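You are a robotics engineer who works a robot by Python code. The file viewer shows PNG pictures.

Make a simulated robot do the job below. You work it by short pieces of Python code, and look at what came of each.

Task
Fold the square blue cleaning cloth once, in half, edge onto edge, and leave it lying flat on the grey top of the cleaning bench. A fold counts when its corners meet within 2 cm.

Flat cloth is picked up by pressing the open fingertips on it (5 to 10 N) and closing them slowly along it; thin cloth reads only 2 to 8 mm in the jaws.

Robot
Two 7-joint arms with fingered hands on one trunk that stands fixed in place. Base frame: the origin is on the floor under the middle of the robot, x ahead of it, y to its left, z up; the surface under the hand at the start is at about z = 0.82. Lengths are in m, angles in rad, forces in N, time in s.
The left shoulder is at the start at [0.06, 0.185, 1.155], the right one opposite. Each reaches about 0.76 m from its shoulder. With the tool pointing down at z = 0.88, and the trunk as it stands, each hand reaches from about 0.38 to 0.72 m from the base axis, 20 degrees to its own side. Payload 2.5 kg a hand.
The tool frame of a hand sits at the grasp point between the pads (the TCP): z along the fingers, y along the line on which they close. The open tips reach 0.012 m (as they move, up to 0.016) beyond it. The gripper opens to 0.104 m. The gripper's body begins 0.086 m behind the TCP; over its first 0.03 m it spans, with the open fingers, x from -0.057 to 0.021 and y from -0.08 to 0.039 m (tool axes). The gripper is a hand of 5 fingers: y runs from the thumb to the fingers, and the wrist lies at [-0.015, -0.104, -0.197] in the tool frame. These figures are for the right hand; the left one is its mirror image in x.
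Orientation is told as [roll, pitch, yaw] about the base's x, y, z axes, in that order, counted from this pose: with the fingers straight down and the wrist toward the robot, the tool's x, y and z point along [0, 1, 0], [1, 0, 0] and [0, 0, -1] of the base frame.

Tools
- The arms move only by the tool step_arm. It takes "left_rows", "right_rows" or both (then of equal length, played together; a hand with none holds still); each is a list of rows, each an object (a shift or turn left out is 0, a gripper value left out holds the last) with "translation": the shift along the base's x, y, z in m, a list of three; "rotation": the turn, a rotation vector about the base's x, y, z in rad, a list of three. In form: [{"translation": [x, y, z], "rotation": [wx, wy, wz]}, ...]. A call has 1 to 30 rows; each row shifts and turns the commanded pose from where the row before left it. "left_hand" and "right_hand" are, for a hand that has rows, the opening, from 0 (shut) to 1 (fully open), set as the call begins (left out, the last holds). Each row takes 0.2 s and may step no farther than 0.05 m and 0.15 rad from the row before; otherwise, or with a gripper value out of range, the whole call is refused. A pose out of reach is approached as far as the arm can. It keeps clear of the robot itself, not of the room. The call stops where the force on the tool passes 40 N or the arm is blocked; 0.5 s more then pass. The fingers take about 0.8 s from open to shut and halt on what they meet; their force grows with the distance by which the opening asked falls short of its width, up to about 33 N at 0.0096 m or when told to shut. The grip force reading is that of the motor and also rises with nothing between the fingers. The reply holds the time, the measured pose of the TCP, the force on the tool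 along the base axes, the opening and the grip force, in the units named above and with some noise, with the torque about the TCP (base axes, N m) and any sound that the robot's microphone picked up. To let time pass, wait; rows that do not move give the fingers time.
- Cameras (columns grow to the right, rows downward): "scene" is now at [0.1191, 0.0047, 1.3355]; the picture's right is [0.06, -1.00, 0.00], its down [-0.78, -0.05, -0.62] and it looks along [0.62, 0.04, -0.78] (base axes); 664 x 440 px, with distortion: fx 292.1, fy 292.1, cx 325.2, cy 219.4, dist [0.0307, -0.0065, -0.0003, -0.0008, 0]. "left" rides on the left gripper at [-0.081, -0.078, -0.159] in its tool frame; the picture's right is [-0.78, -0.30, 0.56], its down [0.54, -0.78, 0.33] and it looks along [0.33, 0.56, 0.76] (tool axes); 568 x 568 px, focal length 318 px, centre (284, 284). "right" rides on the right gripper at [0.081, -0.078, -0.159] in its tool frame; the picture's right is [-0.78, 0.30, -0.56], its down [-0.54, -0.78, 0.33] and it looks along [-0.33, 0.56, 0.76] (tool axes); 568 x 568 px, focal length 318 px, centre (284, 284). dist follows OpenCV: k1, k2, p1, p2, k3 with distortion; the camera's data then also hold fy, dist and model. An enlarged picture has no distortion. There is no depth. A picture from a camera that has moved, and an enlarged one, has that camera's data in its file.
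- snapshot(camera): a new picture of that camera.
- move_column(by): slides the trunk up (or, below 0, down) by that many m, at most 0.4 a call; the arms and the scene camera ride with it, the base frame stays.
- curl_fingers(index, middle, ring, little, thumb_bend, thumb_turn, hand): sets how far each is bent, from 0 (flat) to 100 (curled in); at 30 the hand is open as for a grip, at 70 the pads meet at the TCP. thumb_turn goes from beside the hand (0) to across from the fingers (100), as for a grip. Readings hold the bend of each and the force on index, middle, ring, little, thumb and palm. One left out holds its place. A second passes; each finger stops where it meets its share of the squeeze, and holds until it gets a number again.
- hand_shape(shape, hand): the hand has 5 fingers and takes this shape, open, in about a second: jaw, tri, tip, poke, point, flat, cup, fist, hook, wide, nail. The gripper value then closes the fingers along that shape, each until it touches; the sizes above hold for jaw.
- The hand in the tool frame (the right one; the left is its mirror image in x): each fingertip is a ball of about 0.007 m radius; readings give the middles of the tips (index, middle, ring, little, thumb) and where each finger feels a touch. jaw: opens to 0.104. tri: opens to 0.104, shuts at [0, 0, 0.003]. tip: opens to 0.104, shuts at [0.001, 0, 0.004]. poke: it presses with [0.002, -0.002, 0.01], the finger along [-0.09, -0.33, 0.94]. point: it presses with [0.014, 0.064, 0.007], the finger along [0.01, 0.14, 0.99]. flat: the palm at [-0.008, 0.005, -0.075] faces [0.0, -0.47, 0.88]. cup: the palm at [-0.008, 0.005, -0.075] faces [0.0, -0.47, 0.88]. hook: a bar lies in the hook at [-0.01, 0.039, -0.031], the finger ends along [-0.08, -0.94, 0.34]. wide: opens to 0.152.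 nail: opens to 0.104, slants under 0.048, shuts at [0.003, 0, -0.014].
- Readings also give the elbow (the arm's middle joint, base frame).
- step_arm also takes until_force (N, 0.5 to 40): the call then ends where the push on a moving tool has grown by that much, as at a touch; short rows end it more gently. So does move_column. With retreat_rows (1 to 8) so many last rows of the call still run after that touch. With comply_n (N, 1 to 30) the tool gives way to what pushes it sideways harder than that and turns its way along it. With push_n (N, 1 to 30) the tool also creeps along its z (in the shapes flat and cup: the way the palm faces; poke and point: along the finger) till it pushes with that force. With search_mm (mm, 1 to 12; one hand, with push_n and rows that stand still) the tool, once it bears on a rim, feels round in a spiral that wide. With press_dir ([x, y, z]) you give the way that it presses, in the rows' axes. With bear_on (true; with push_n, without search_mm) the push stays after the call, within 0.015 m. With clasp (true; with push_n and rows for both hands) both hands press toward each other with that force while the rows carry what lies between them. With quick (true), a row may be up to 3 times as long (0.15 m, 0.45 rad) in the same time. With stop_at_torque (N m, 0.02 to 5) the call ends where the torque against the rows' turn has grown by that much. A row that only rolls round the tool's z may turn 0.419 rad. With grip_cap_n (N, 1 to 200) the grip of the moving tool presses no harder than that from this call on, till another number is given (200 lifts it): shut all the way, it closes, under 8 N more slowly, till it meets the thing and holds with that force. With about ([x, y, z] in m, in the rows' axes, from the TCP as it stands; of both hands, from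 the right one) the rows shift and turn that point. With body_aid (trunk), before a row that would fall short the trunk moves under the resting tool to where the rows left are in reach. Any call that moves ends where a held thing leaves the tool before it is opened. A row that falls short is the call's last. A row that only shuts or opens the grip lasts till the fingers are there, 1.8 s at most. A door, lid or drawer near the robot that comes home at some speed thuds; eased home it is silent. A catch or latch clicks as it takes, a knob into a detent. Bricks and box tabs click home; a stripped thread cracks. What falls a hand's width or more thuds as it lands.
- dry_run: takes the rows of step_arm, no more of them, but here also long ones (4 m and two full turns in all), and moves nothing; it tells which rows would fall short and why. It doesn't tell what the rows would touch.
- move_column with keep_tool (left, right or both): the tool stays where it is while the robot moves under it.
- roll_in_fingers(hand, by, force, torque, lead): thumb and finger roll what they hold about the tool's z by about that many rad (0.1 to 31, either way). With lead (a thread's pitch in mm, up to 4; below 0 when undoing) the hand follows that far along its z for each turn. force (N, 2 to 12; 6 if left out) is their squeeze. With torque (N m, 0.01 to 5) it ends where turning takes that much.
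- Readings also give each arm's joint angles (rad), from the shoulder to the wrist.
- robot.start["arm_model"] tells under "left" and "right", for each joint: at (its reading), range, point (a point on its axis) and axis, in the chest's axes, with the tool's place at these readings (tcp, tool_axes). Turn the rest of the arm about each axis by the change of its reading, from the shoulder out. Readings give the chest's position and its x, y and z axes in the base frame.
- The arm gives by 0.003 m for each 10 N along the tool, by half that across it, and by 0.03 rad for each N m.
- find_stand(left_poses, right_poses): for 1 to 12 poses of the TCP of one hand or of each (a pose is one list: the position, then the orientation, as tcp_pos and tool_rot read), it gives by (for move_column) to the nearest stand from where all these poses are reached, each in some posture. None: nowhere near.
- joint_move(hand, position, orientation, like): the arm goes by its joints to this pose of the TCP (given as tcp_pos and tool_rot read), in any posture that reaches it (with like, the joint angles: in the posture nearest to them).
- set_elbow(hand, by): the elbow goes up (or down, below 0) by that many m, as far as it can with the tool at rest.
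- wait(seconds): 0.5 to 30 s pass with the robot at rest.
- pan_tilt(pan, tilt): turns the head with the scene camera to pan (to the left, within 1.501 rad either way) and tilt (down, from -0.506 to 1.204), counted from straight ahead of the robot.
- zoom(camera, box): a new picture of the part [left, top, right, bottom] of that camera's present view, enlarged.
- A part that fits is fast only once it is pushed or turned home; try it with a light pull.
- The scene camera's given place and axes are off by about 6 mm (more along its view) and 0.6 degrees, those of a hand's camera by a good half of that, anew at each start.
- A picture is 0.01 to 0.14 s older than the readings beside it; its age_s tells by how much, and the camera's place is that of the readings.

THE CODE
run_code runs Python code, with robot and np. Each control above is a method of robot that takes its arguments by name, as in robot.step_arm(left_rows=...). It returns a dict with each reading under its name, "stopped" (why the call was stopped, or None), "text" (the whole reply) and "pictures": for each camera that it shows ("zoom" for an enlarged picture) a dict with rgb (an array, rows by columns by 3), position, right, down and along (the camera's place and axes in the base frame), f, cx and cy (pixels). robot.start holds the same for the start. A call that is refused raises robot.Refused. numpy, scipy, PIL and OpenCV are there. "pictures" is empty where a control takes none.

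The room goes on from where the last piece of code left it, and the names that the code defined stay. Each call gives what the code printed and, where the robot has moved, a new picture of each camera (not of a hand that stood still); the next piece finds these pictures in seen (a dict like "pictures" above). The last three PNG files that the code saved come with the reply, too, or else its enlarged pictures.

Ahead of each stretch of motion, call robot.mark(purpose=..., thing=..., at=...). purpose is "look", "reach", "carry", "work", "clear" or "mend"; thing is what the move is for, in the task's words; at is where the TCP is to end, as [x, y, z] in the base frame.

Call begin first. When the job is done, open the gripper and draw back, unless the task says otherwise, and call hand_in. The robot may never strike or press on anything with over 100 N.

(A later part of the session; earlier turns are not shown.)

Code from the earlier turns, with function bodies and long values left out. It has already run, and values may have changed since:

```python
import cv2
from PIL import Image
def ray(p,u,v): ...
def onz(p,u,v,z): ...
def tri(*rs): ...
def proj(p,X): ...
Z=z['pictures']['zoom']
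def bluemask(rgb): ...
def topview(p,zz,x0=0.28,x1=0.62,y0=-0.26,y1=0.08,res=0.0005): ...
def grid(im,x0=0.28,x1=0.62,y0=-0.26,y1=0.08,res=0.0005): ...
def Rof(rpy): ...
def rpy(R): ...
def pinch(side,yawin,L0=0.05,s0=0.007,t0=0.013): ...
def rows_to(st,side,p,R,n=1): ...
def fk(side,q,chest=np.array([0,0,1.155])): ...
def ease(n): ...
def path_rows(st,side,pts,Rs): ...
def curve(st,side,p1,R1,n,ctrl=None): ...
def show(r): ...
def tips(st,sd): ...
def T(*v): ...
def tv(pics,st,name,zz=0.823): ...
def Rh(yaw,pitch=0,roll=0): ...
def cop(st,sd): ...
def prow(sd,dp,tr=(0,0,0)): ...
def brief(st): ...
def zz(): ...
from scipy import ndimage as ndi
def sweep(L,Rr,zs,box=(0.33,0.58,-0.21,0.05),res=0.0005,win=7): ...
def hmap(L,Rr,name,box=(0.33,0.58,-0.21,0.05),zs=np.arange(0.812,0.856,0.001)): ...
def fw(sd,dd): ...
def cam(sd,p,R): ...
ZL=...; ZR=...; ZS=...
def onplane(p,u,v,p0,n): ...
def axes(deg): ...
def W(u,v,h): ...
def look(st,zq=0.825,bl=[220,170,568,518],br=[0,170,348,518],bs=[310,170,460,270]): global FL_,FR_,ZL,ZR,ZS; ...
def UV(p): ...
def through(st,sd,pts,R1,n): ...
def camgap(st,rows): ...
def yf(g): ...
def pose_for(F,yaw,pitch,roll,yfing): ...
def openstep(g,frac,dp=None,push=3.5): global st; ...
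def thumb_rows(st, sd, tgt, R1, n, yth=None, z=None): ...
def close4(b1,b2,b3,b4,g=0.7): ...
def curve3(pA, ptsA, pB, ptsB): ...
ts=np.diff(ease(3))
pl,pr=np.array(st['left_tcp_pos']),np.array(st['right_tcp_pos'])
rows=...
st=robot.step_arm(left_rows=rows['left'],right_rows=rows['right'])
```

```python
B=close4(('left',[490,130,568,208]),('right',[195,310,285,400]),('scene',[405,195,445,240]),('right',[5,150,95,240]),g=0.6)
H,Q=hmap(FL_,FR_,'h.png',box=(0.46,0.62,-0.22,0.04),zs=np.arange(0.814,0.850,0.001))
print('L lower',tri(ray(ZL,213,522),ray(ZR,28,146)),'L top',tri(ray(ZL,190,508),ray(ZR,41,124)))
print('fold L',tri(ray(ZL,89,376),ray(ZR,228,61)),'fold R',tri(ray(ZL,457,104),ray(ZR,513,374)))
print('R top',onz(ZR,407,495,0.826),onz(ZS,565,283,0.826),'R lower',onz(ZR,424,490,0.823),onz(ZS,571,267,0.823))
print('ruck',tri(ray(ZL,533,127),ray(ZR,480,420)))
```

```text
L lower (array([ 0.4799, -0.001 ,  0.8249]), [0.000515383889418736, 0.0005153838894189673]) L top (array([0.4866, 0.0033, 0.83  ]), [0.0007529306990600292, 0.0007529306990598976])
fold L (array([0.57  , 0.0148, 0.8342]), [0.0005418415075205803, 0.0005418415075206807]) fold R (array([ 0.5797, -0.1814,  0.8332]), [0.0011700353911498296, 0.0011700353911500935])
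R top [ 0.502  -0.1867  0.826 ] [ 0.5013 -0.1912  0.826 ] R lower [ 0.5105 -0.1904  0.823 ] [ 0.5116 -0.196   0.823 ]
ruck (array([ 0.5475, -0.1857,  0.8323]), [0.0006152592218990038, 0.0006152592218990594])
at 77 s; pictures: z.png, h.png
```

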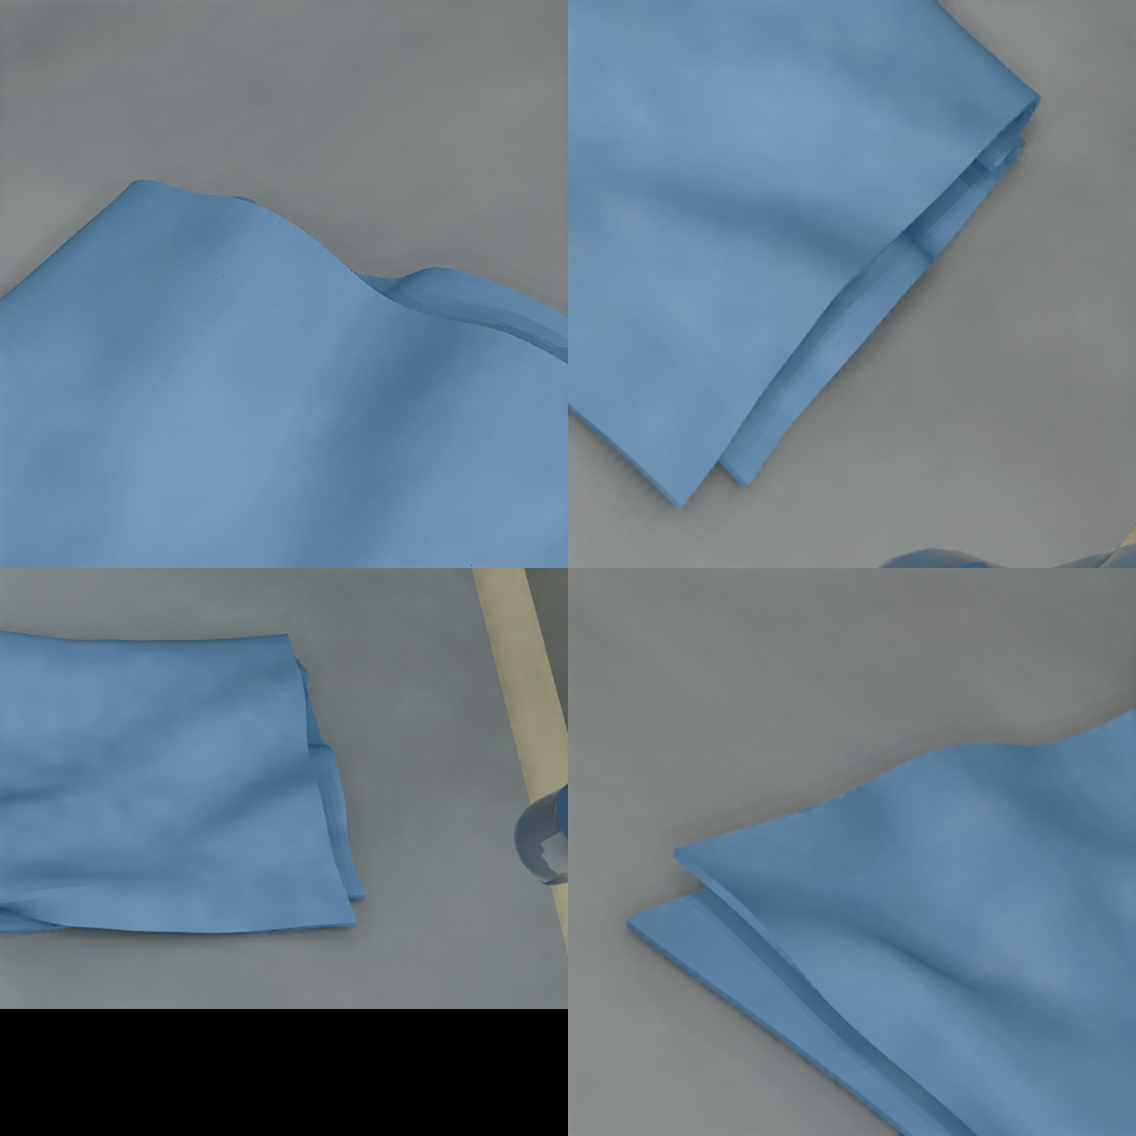

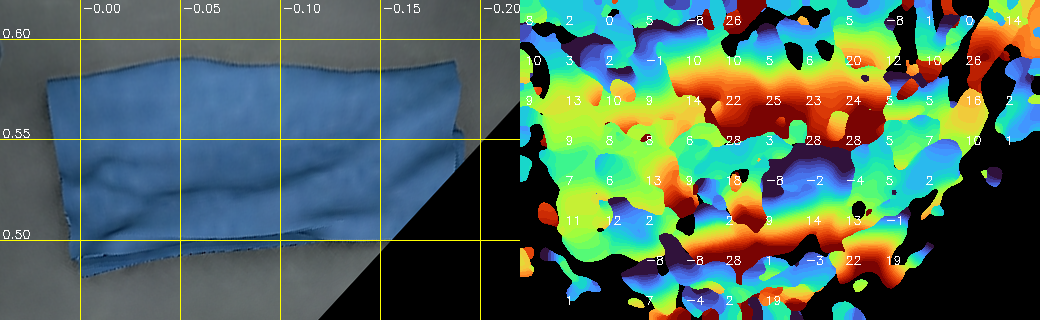

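```python
acc=[]
for i in range(6):
    p=robot.zoom(camera='right',box=[225,315,280,370])['pictures']['zoom'];acc.append(p['rgb'].astype(float))
B1=p;im1=np.mean(acc,0)
p2=robot.zoom(camera='scene',box=[410,197,434,221])['pictures']['zoom'];print(p2['rgb'].shape)
def st_(im): 
    lo,hi=np.percentile(im,0.5),np.percentile(im,99.8);return (np.clip((im-lo)/(hi-lo),0,1)**0.7*255).astype(np.uint8)
Image.fromarray(cv2.resize(st_(im1),None,fx=1.6,fy=1.6,interpolation=cv2.INTER_CUBIC)).save('z.png')
Image.fromarray(st_(p2['rgb'].astype(float))).save('zs.png')
for p in (FR_,):
    box=(0.44,0.64,-0.23,0.05);m=bluemask(topview(p,0.828,*box));n,lab,stt,_=cv2.connectedComponentsWithStats(m);k=1+np.argmax(stt[1:,4]);print('area',stt[k,4]*0.0005**2)
    mm=lab==k
    print([(round(0.05-c_*0.0005,3),round(mm[:,c_].sum()*0.5)) for c_ in range(100,480,40)])
m=bluemask(topview(Z,0.823));print('start area',m.sum()*0.0005**2)
```

```text
(441, 664, 3)
area 0.0181095
[(0.0, 92), (-0.02, 100), (-0.04, 98), (-0.06, 95), (-0.08, 92), (-0.1, 90), (-0.12, 86), (-0.14, 84), (-0.16, 84), (-0.18, 84)]
start area 0.04039925
at 77 s; pictures: z.png, zs.png
```

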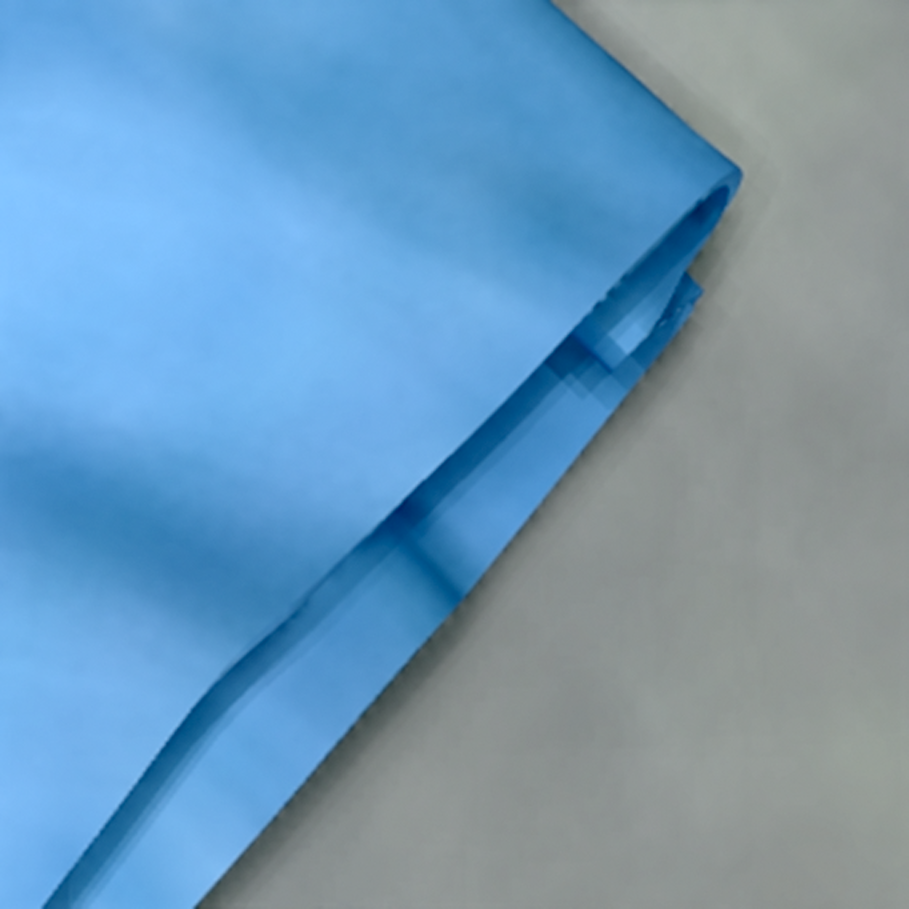

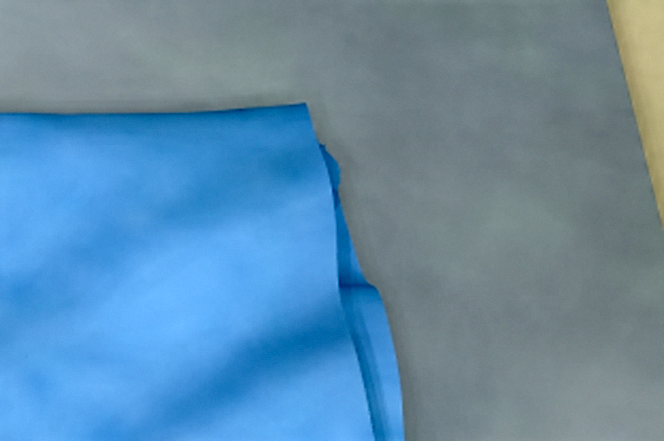

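```python
def avgzoom(cam_,box,n=8):
    ps=[robot.zoom(camera=cam_,box=box)['pictures']['zoom'] for i in range(n)]
    p=dict(ps[-1]);p['rgb']=np.mean([q['rgb'].astype(np.float32) for q in ps],0).astype(np.float32);return p
AL=avgzoom('left',[310,135,568,393]);AR=avgzoom('right',[10,145,275,410])
def sweep2(L,Rr,zs,box,res=0.0005,win=12):
    sc=[]
    for zq in zs:
        ims=[]
        for p in (L,Rr):
            t=topview(p,zq,*box,res=res);m=(t[...,2]>1.35*t[...,0]).astype(np.float32);m=cv2.erode(m,np.ones((7,7)))
            g=np.log(t[...,1:].mean(-1)+5)
            f=lambda sg:ndi.gaussian_filter(g*m,sg)/(ndi.gaussian_filter(m,sg)+1e-3)
            ims.append((f((2,2))-f((2,9)))*m)
        A_,B_=ims;G_=lambda x:ndi.gaussian_filter(x,win)
        sc.append(G_(A_*B_)/np.sqrt(G_(A_*A_)*G_(B_*B_)+1e-12))
    sc=np.array(sc);return np.array(zs)[sc.argmax(0)],sc.max(0)
def hshow(AL,AR,box=(0.46,0.62,-0.22,0.04)):
    zs=np.arange(0.818,0.856,0.001);H,Q=sweep2(AL,AR,zs,box)
    col=cv2.applyColorMap(((H-zs[0])/(zs[-1]-zs[0])*255).astype(np.uint8),cv2.COLORMAP_TURBO)[...,::-1].copy();col[Q<0.45]=0
    col=cv2.resize(col,None,fx=2,fy=2,interpolation=0)
    for r in range(10,H.shape[0],20):
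        for c_ in range(10,H.shape[1]-10,20):
            if Q[r,c_]>0.45: cv2.putText(col,'%d'%round((H[r,c_]-0.822)*1000),(2*c_-8,2*r+4),0,0.45,(0,0,0))
    t=cv2.resize(grid(np.clip(topview(AR,0.83,*box),0,255).astype(np.uint8),*box),None,fx=2,fy=2)
    Image.fromarray(np.vstack([t,col])).save('h.png')
hshow(AL,AR)
```

```text
code62:12: RuntimeWarning: invalid value encountered in log
  g=np.log(t[...,1:].mean(-1)+5)
at 77 s; pictures: h.png
```

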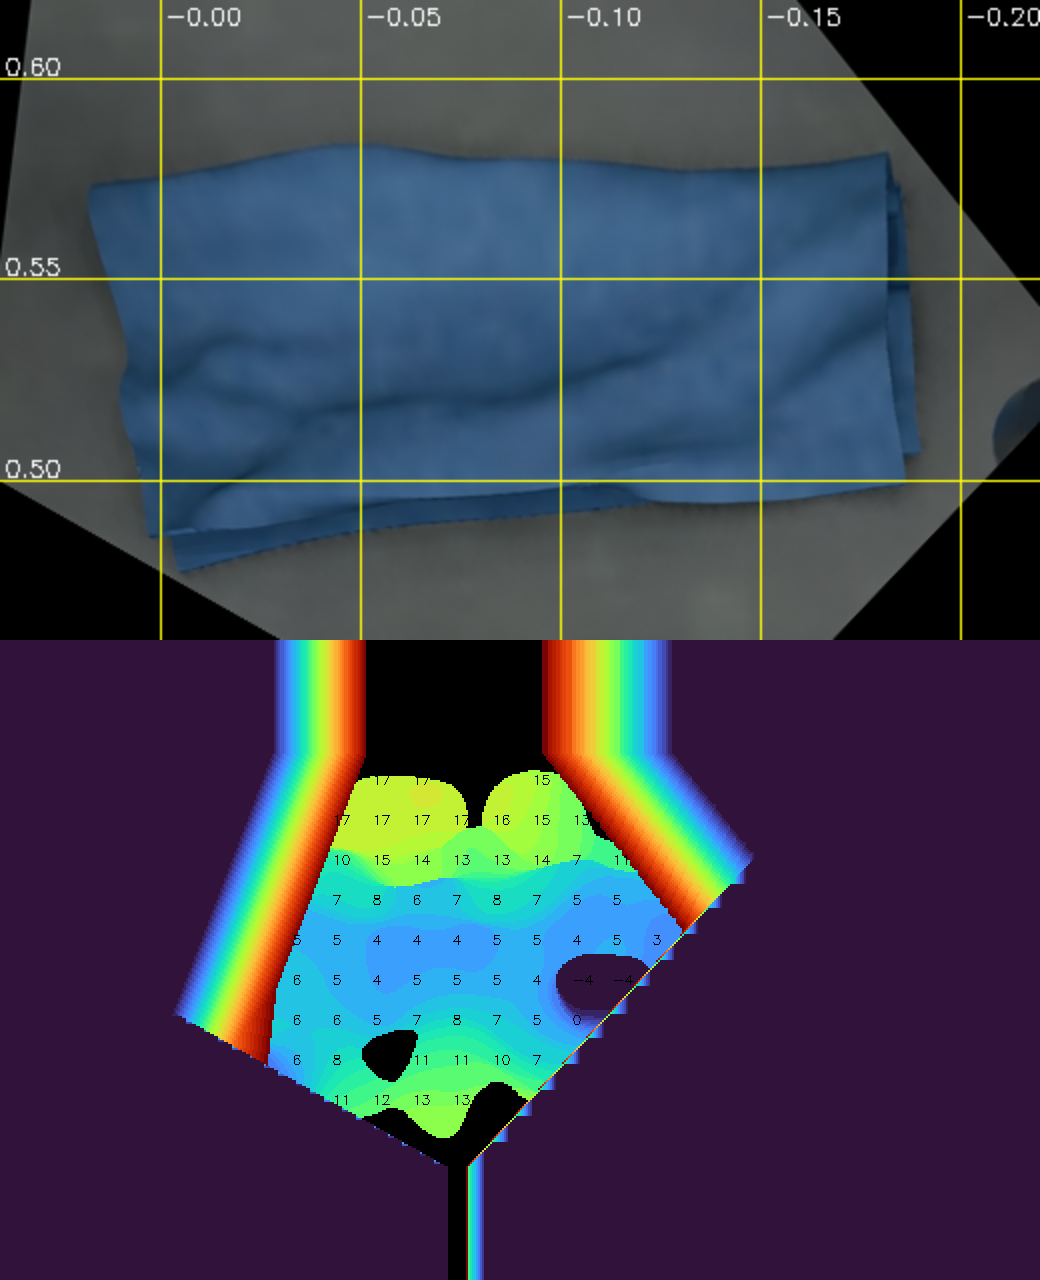

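```python
_tv=topview
def topview(*a_,**k_):
    t=_tv(*a_,**k_);return np.clip(t,0,255) if t.dtype!=np.uint8 else t
hshow(AL,AR)
```

```text
at 77 s; pictures: h.png
```

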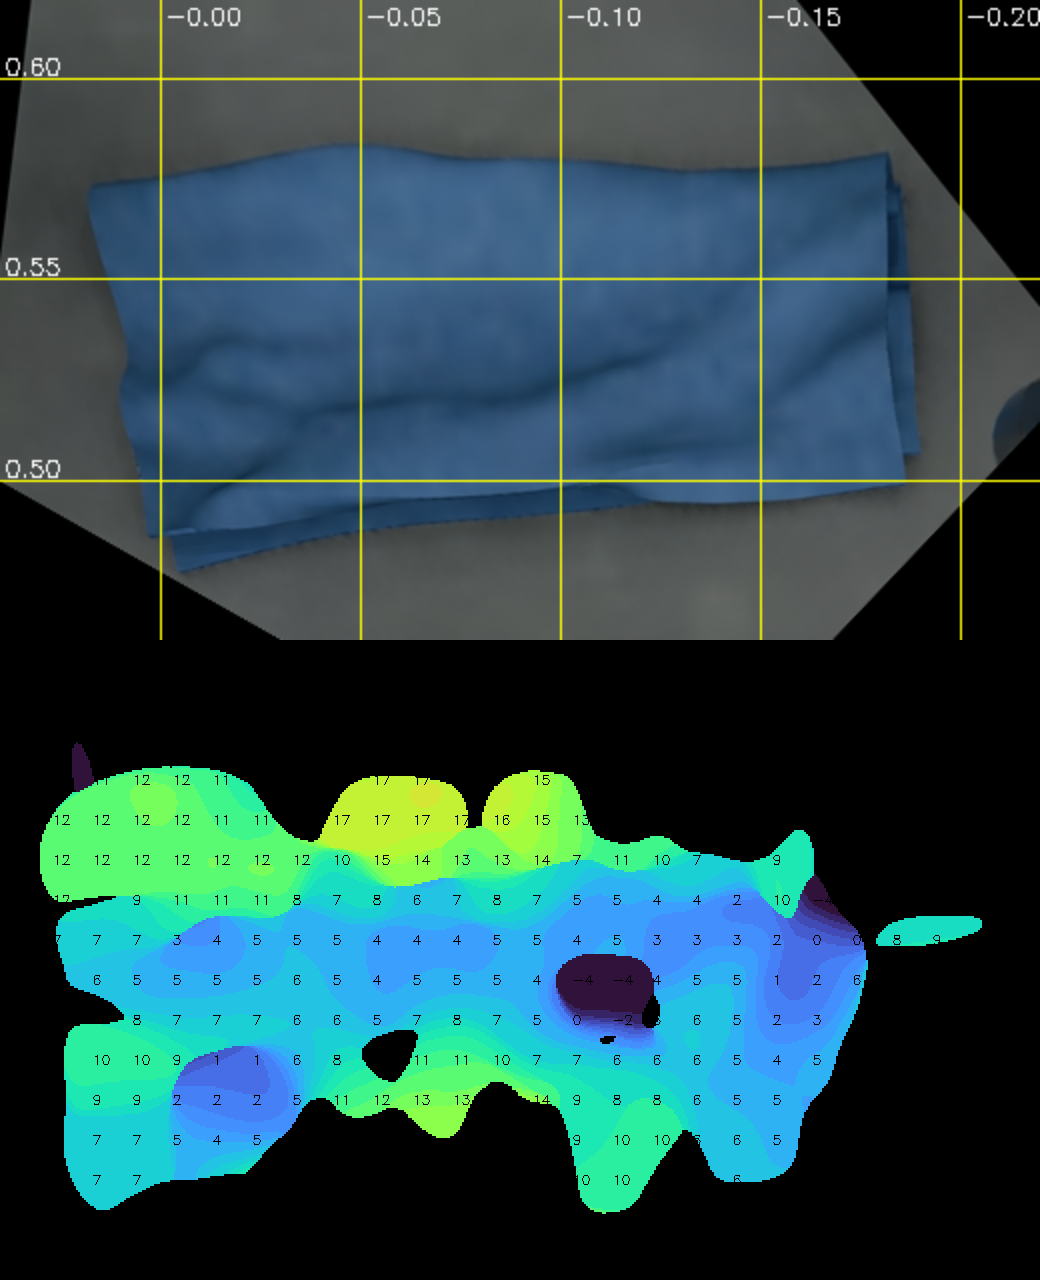

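```python
RT=Rh(np.radians(10),-0.003,np.radians(-4))
tg=np.array([0.5455,-0.1835,0.848])
rows=dict(right=curve(st,'right',tg,RT,7,ctrl=np.r_[tg[:2],0.885]))
print(camgap(st,rows),robot.dry_run(right_rows=rows['right'])['text'].split('\n')[0])
robot.mark(purpose='mend',thing='tuck at the right end of the fold of the blue cleaning cloth',at=[0.5455,-0.1835,0.833])
st=robot.step_arm(right_rows=rows['right'],right_hand=0.43)
brief(st);print(tips(st,'right'))
def marks(views,st,zq=0.824):
    out=[robot.zoom(camera=c_,box=b_)['pictures']['zoom'] for c_,b_ in views];ims=[]
    for p in out:
        im=np.clip((p['rgb']/255.)**0.65*255,0,255).astype(np.uint8).copy()
        for t in tips(st,'right')[[0,1,4]]:
            q=proj(p,np.r_[t[:2],zq]);cv2.circle(im,(int(q[0]),int(q[1])),4,(255,0,0),1)
        ims.append(np.pad(im,((0,568-im.shape[0]),(0,0),(0,0))))
    Image.fromarray(np.hstack(ims)).save('z.png');return out
M=marks([('right',[190,270,370,450]),('scene',[395,192,445,240]),('left',[468,120,568,220])],st)
```

```text
[0.1312 0.125  0.1192 0.1166 0.1174 0.1197 0.121 ] every row is in reach
None 79.8
left w 0.0392 gf 0.0 F [0.2, 0.4, 0.2] cop 0.145 [0.4887, 0.0277, 0.9009] [-0.069, -0.221, -0.088] [55.0, 55.0, 55.0, 55.0, 55.0, 100.0] [0.0, 0.0, 0.1, 0.0, 0.0, 0.0] 
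     [[-0.0062, 0.0276, 0.0038], [0.0104, 0.0266, 0.004], [0.0266, 0.0266, 0.0009], [0.0431, 0.0289, -0.0121], [0.0007, -0.028, 0.0028]]
right w 0.0452 gf 0.0 F [0.7, -0.1, 0.1] cop -0.288 [0.5456, -0.1842, 0.8467] [-0.076, -0.004, 0.171] [53.0, 53.0, 52.0, 53.0, 53.0, 100.0] [0.1, 0.0, 0.1, 0.0, 0.1, 0.0] 
     [[0.0063, 0.029, 0.0042], [-0.0116, 0.0296, 0.0041], [-0.026, 0.0295, 0.0001], [-0.0434, 0.0326, -0.012], [-0.0006, -0.0299, 0.0028]]
[[ 0.5732 -0.1734  0.8421]
 [ 0.5768 -0.1909  0.8436]
 [ 0.5791 -0.2047  0.8487]
 [ 0.5849 -0.2204  0.8621]
 [ 0.5163 -0.1901  0.8438]]
at 80 s; pictures: scene, right, z.png
```

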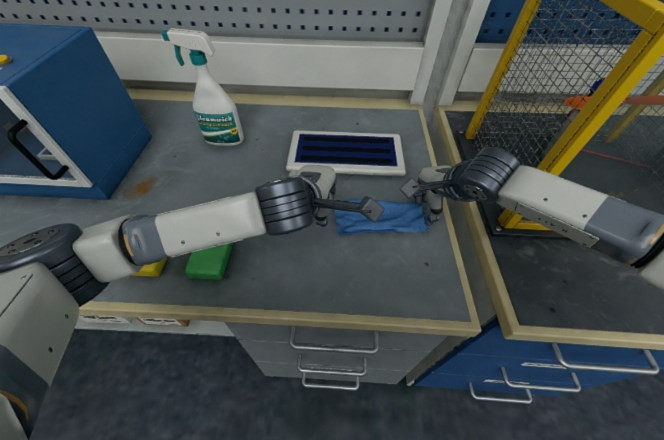

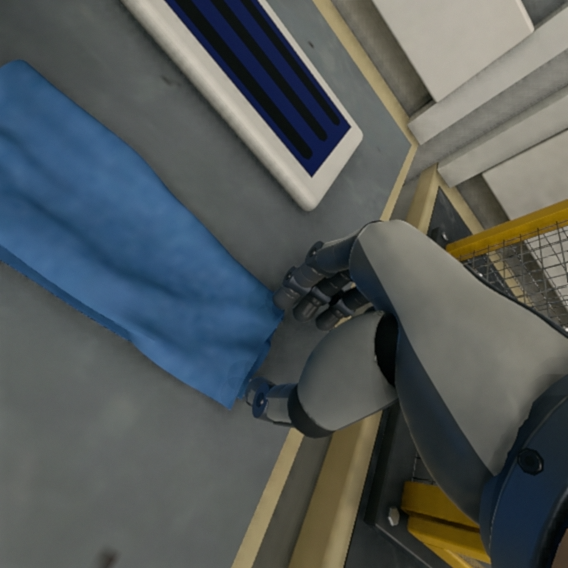

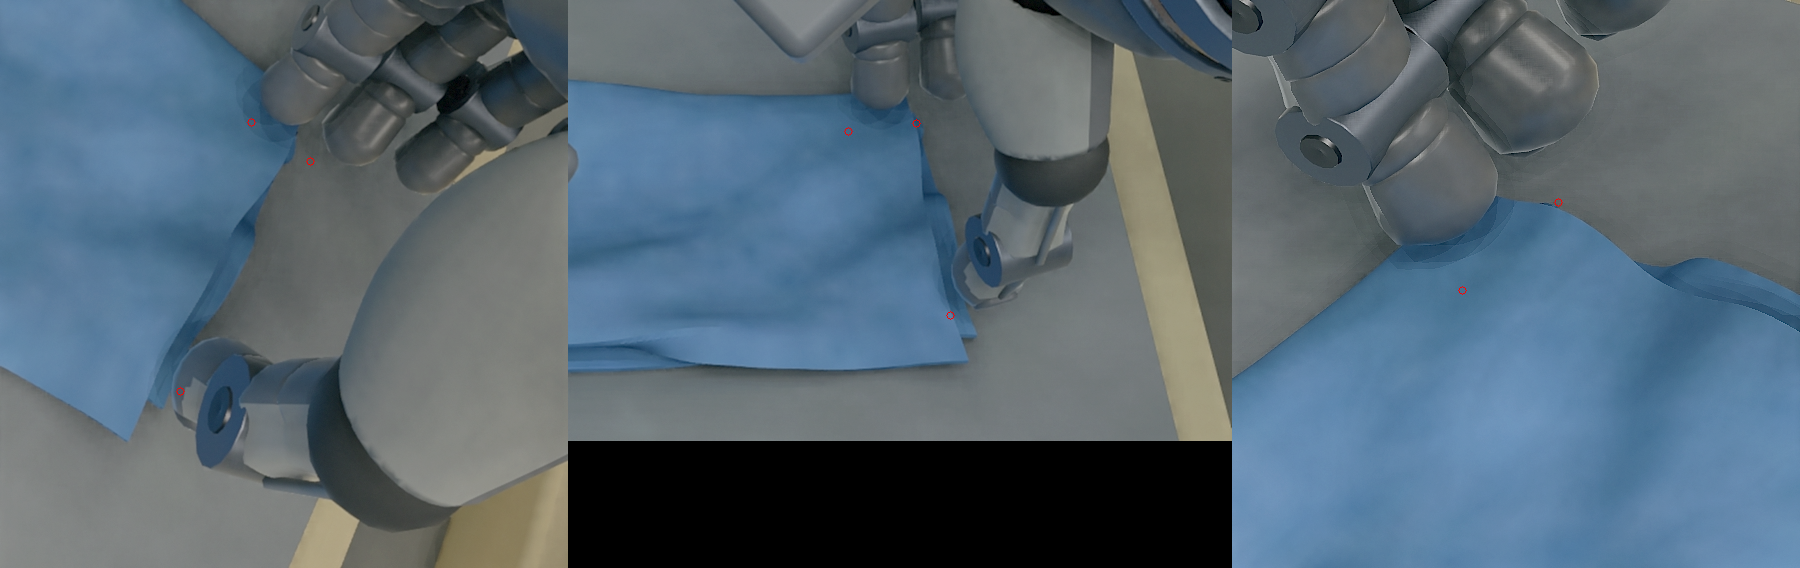

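```python
tp=tips(st,'right')
for p in M: print([proj(p,t).round() for t in tp[[0,1,4]]],p['f']/np.linalg.norm(tp[4]-p['position'])*0.001)
print('lower corner',onz(M[0],160,408,0.823),onz(M[1],408,337,0.823),'top corner',onz(M[0],128,441,0.826),onz(M[1],400,361,0.826))
print('lower edge',[onz(M[0],*u,0.824) for u in [(175,372),(192,345)]],'top edge',[onz(M[0],*u,0.827) for u in [(148,385),(170,345)]])
```

```text
[array([301., 102.]), array([367., 142.]), array([239., 386.])] 5.295114417989757
[array([298.,  83.]), array([370.,  71.]), array([406., 264.])] 4.08007099246553
[array([218., 190.]), array([317.,  89.]), array([744., 248.])] 6.122324237407128
lower corner [ 0.5117 -0.1886  0.823 ] [ 0.511  -0.1954  0.823 ] top corner [ 0.5024 -0.1848  0.826 ] [ 0.5016 -0.1913  0.826 ]
lower edge [array([ 0.5185, -0.1872,  0.824 ]), array([ 0.5249, -0.1875,  0.824 ])] top edge [array([ 0.5122, -0.1822,  0.827 ]), array([ 0.5208, -0.182 ,  0.827 ])]
at 80 s; pictures: none, as the robot has not moved
```

```python
st=robot.curl_fingers(index=53,middle=50,ring=48,little=45,thumb_bend=53,hand='right')
st=robot.step_arm(right_rows=[T(0,0.0005,-0.006),T(0,0.0005,-0.005),T(0,0,-0.002),T(0,0,0),T(0,0,0),T(0,0,0)],push_n=4)
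brief(st);print(tips(st,'right'))
M=marks([('right',[190,270,370,450]),('scene',[395,192,445,240]),('left',[468,120,568,220])],st)
```

```text
None 82.4
left w 0.0392 gf 0.0 F [-0.3, 0.9, 0.5] cop -0.026 [0.4884, 0.0277, 0.901] [-0.069, -0.221, -0.088] [55.0, 55.0, 55.0, 55.0, 55.0, 100.0] [0.0, 0.0, 0.0, 0.0, 0.0, 0.1] 
     [[-0.0062, 0.0276, 0.0038], [0.0104, 0.0266, 0.004], [0.0266, 0.0266, 0.0009], [0.0431, 0.0289, -0.0121], [0.0007, -0.028, 0.0028]]
right w 0.044 gf 0.1 F [-0.4, -0.6, 3.7] cop 0.026 [0.5463, -0.1824, 0.8329] [-0.076, -0.011, 0.17] [54.0, 50.0, 48.0, 47.0, 52.0, 100.0] [0.0, 0.1, 0.0, 0.1, 0.1, 0.1] 
     [[0.0064, 0.028, 0.0032], [-0.0109, 0.0328, 0.0042], [-0.0264, 0.0367, -0.0001], [-0.0416, 0.0389, -0.0109], [0.0, -0.0303, 0.0028]]
[[ 0.5729 -0.1716  0.8295]
 [ 0.5806 -0.1879  0.8299]
 [ 0.5869 -0.2021  0.8354]
 [ 0.5914 -0.2159  0.8474]
 [ 0.5165 -0.1877  0.8298]]
at 82 s; pictures: scene, right, z.png
```

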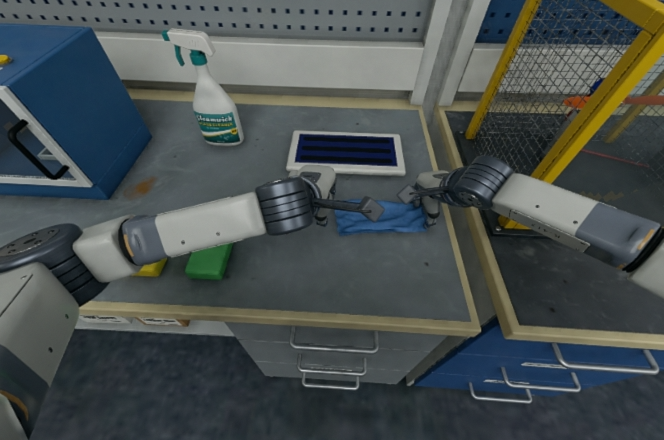

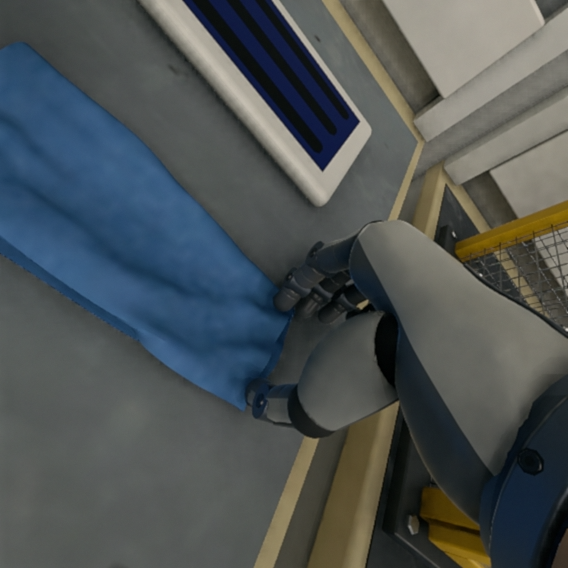

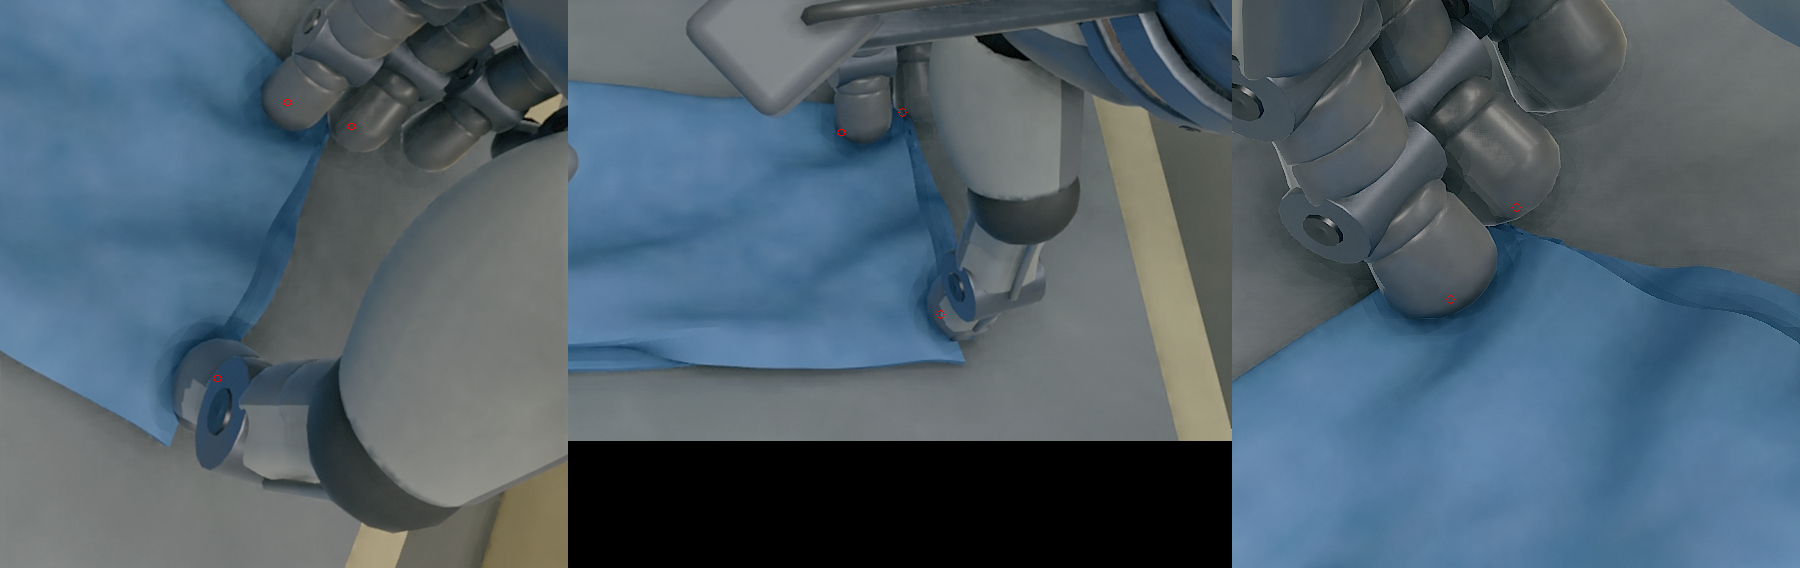

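```python
robot.mark(purpose='mend',thing='pull the tuck out of the fold of the blue cleaning cloth',at=[0.546,-0.183,0.833])
st=robot.step_arm(right_rows=[dict(translation=[0,-0.0005,0],rotation=[0.002,-0.011,0]),T(0,0,0),T(0,0,0)],push_n=5)
print(st['right_force'],cop(st,'right'),st['right_tool_rot'])
st=robot.curl_fingers(thumb_bend=39,hand='right')
brief(st);print(tips(st,'right'))
M=marks([('right',[180,280,370,470]),('scene',[395,195,445,243]),('left',[468,120,568,220])],st)
```

```text
[0.4, 0.1, 4.4] 0.004228320047593359 [-0.074, -0.019, 0.172]
None 84.1
left w 0.0392 gf 0.1 F [0.2, -0.4, -0.1] cop 0.070 [0.4885, 0.0277, 0.9011] [-0.069, -0.221, -0.088] [55.0, 55.0, 55.0, 55.0, 55.0, 100.0] [0.0, 0.0, 0.0, 0.0, 0.1, 0.0] 
     [[-0.0062, 0.0276, 0.0038], [0.0104, 0.0266, 0.004], [0.0266, 0.0266, 0.0009], [0.0431, 0.0289, -0.0121], [0.0007, -0.028, 0.0028]]
right w 0.0609 gf 0.2 F [0.2, 0.3, 3.6] cop 0.034 [0.5462, -0.1826, 0.8326] [-0.074, -0.019, 0.171] [54.0, 50.0, 48.0, 45.0, 40.0, 100.0] [0.0, 0.0, 0.0, 0.0, 0.0, 0.0] 
     [[0.0064, 0.028, 0.0032], [-0.0109, 0.0328, 0.0042], [-0.0264, 0.0367, -0.0001], [-0.0416, 0.0426, -0.012], [-0.0032, -0.047, 0.0028]]
[[ 0.5728 -0.1718  0.8295]
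 [ 0.5805 -0.188   0.8298]
 [ 0.5868 -0.2023  0.8353]
 [ 0.5948 -0.2154  0.8484]
 [ 0.5005 -0.1939  0.8292]]
at 84 s; pictures: scene, right, z.png
```

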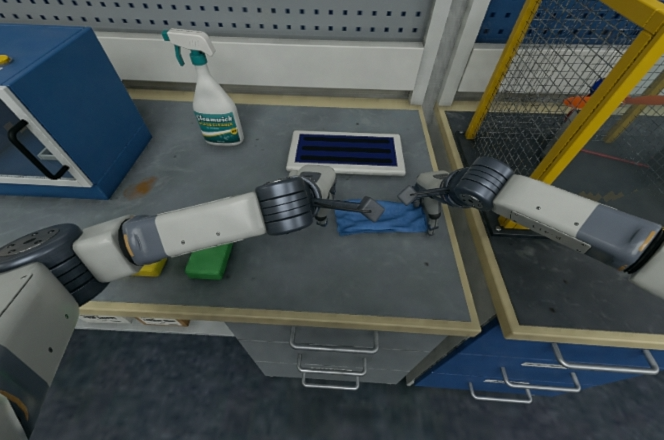

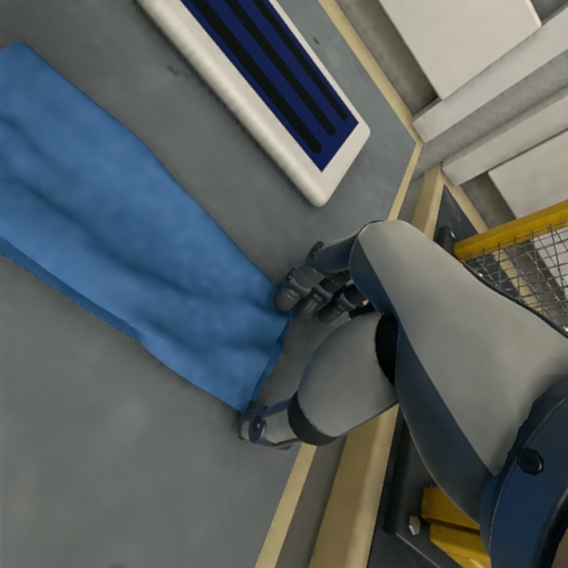

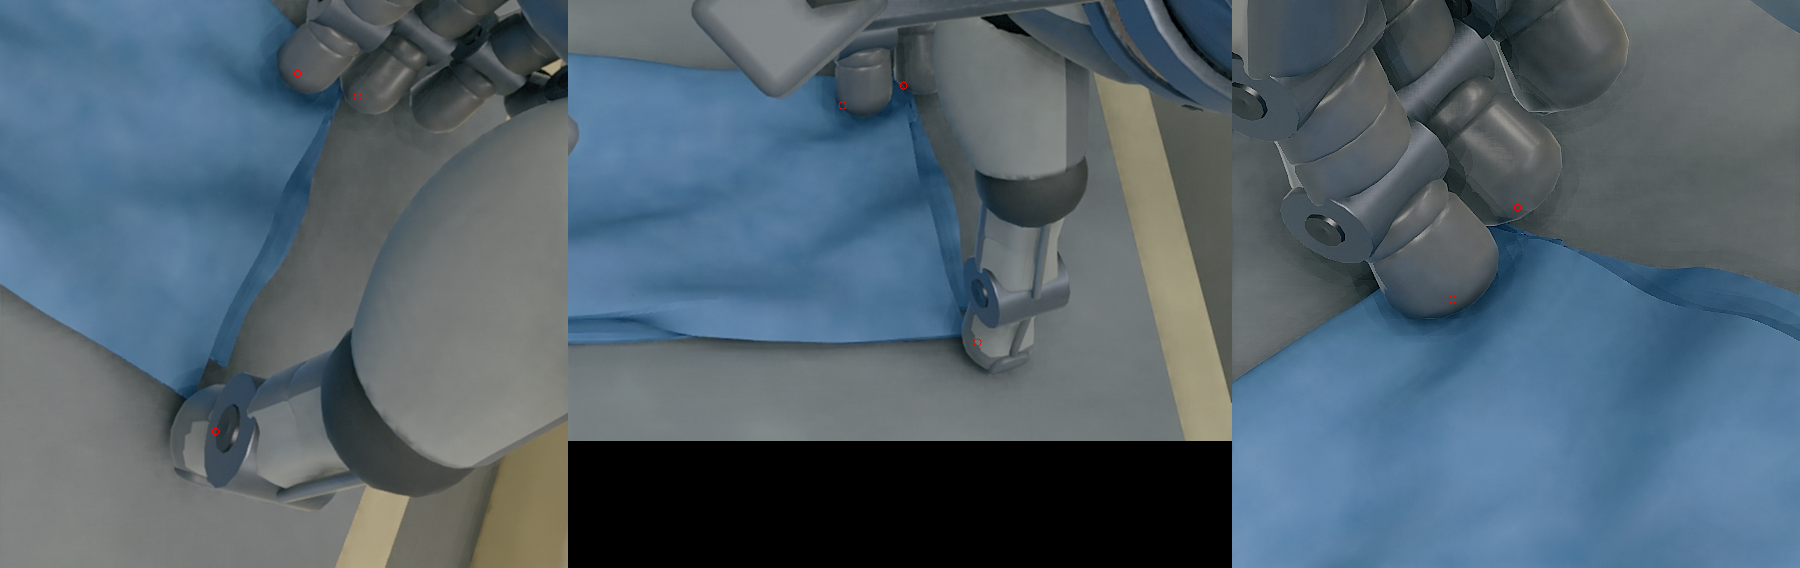

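```python
RT=Rh(np.radians(17),0.12,np.radians(0))
p=np.array(st['right_tcp_pos']);tg=np.array([0.5248,-0.1745,0.8400])
r1=through(st,'right',[p+[0,0,0.011],np.r_[(p[:2]+tg[:2])/2,0.851],np.r_[tg[:2],0.848],tg],RT,7)
dr=robot.dry_run(right_rows=r1+[T(0,0,-0.003),T(0.025,0.001,0)]);print(dr['text'].split('\n')[0])
if 'every row is in reach' in dr['text']:
    robot.mark(purpose='mend',thing='pull the tuck out of the fold of the blue cleaning cloth',at=[0.550,-0.173,0.837])
    st=robot.step_arm(right_rows=r1[:3])
    st=robot.curl_fingers(index=50,middle=50,ring=47,little=45,thumb_bend=51,hand='right')
    st=robot.step_arm(right_rows=r1[3:]+[T(0,0,-0.001),T(0,0,0),T(0,0,0)][:0])
    st=robot.step_arm(right_rows=[T(0,0,-0.002),T(0,0,0),T(0,0,0)],push_n=2.5)
    brief(st);print(tips(st,'right'))
    ts=np.diff(ease(6))
    st=robot.step_arm(right_rows=[T(np.array([0.025,0.001,0])*t) for t in ts],push_n=2.5)
    brief(st);print(tips(st,'right'))
    M=marks([('right',[150,250,370,470]),('scene',[385,188,445,243]),('left',[428,110,568,250])],st)
```

```text
every row is in reach
None 88.3
left w 0.0392 gf 0.1 F [0.9, -0.9, 0.4] cop -0.022 [0.4886, 0.0276, 0.9011] [-0.069, -0.221, -0.088] [55.0, 55.0, 55.0, 55.0, 55.0, 100.0] [0.1, 0.0, 0.0, 0.0, 0.0, 0.0] 
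     [[-0.0062, 0.0276, 0.0038], [0.0104, 0.0266, 0.004], [0.0266, 0.0266, 0.0009], [0.0431, 0.0289, -0.0121], [0.0007, -0.028, 0.0028]]
right w 0.052 gf 0.0 F [1.6, -1.2, 3.1] cop 0.031 [0.5343, -0.1768, 0.8352] [-0.046, 0.028, 0.224] [49.0, 50.0, 47.0, 45.0, 52.0, 100.0] [0.0, 0.0, 0.0, 0.1, 0.0, 0.1] 
     [[0.0062, 0.0344, 0.0034], [-0.0109, 0.0328, 0.0042], [-0.026, 0.0377, -0.0003], [-0.0416, 0.0426, -0.012], [-0.0006, -0.0333, 0.0031]]
[[ 0.5664 -0.1633  0.8306]
 [ 0.5686 -0.1803  0.8306]
 [ 0.5769 -0.1937  0.8356]
 [ 0.5853 -0.2072  0.8479]
 [ 0.5019 -0.1849  0.8331]]
None 89.9
left w 0.0392 gf 0.0 F [-0.2, -0.8, 0.2] cop 0.098 [0.4885, 0.0276, 0.9011] [-0.069, -0.221, -0.088] [55.0, 55.0, 55.0, 55.0, 55.0, 100.0] [0.1, 0.0, 0.1, 0.1, 0.1, 0.1] 
     [[-0.0062, 0.0276, 0.0038], [0.0104, 0.0266, 0.004], [0.0266, 0.0266, 0.0009], [0.0431, 0.0289, -0.0121], [0.0007, -0.028, 0.0028]]
right w 0.0493 gf 0.1 F [-1.7, 0.3, 2.1] cop 0.035 [0.5586, -0.1773, 0.8342] [-0.048, 0.031, 0.226] [52.0, 50.0, 47.0, 45.0, 52.0, 100.0] [0.0, 0.0, 0.0, 0.0, 0.0, 0.0] 
     [[0.007, 0.0308, 0.0035], [-0.0109, 0.0328, 0.0042], [-0.026, 0.0377, -0.0003], [-0.0416, 0.0426, -0.012], [-0.0006, -0.0333, 0.0031]]
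[[ 0.587  -0.1638  0.8294]
 [ 0.5929 -0.1808  0.8295]
 [ 0.6012 -0.1941  0.8346]
 [ 0.6097 -0.2076  0.8469]
 [ 0.5262 -0.1855  0.8322]]
at 90 s; pictures: scene, right, z.png
```

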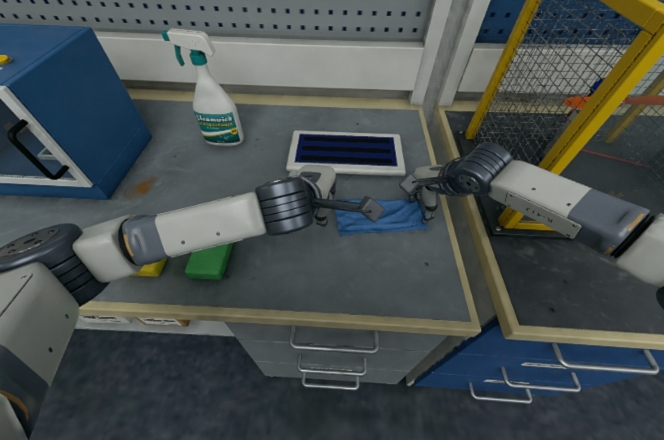

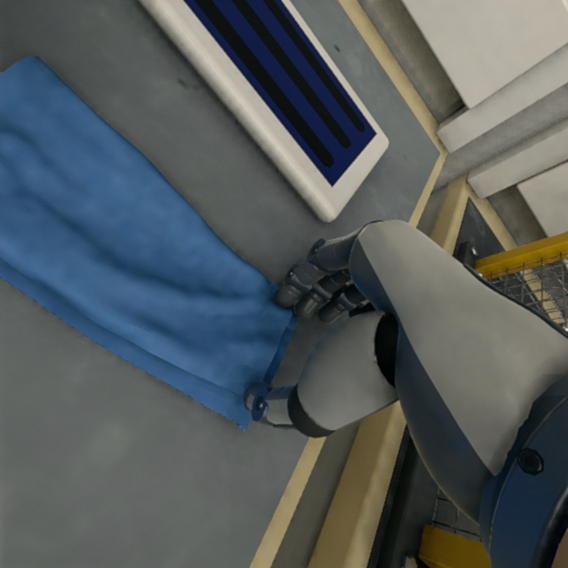

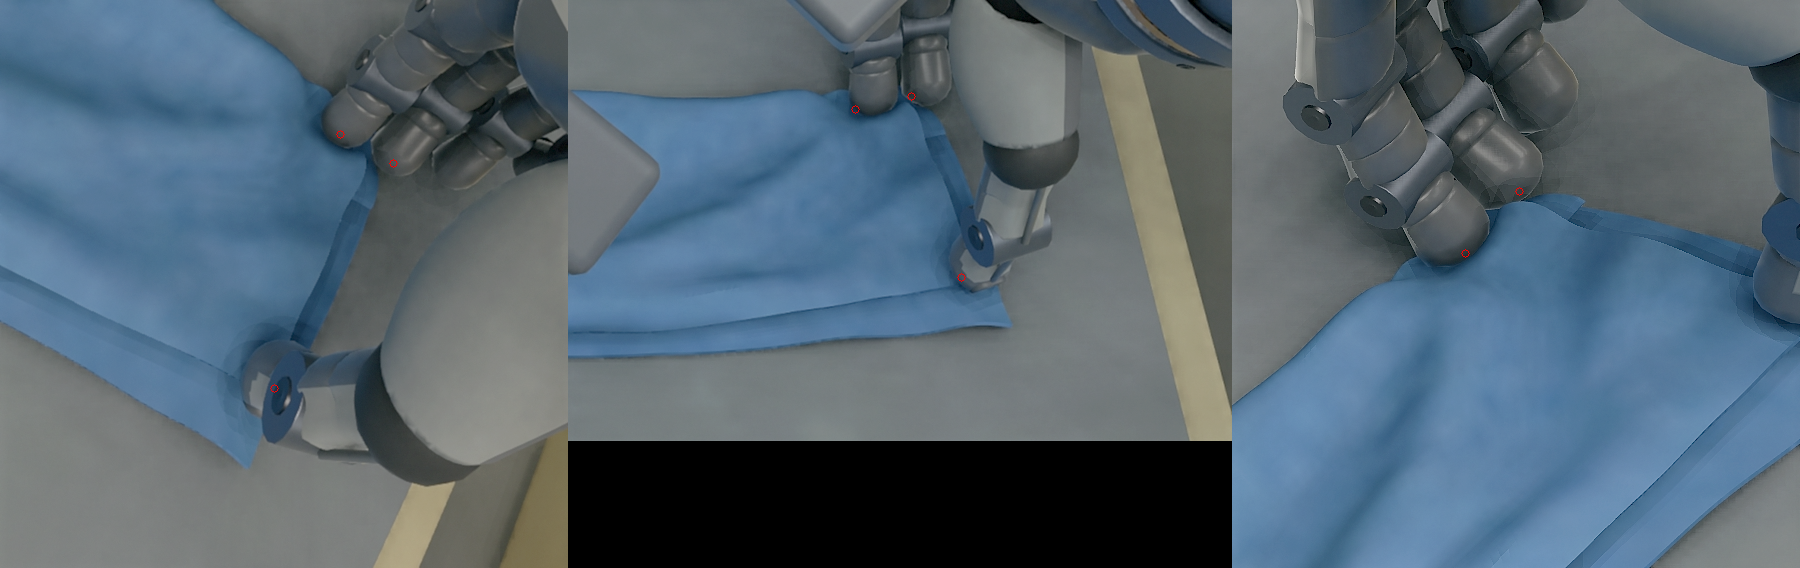

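```python
a1=avgzoom('right',[255,290,315,350],4);a2=avgzoom('left',[485,140,545,200],4)
Image.fromarray(np.hstack([st_(a1['rgb']),st_(a2['rgb'])])).save('z.png')
tv([robot.snapshot(camera='right')['pictures']['right'],robot.snapshot(camera='left')['pictures']['left']],st,'top.png',0.825)
print('lower corner',onz(M[0],248,468,0.823),'step',onz(M[0],373,207,0.825),'strip end',onz(M[0],378,175,0.825),'fold',onz(M[0],325,88,0.826))
```

```text
lower corner [ 0.5101 -0.1905  0.823 ] step [ 0.5778 -0.182   0.825 ] strip end [ 0.586  -0.1784  0.825 ] fold [ 0.592  -0.1522  0.826 ]
at 90 s; pictures: z.png, top.png
```

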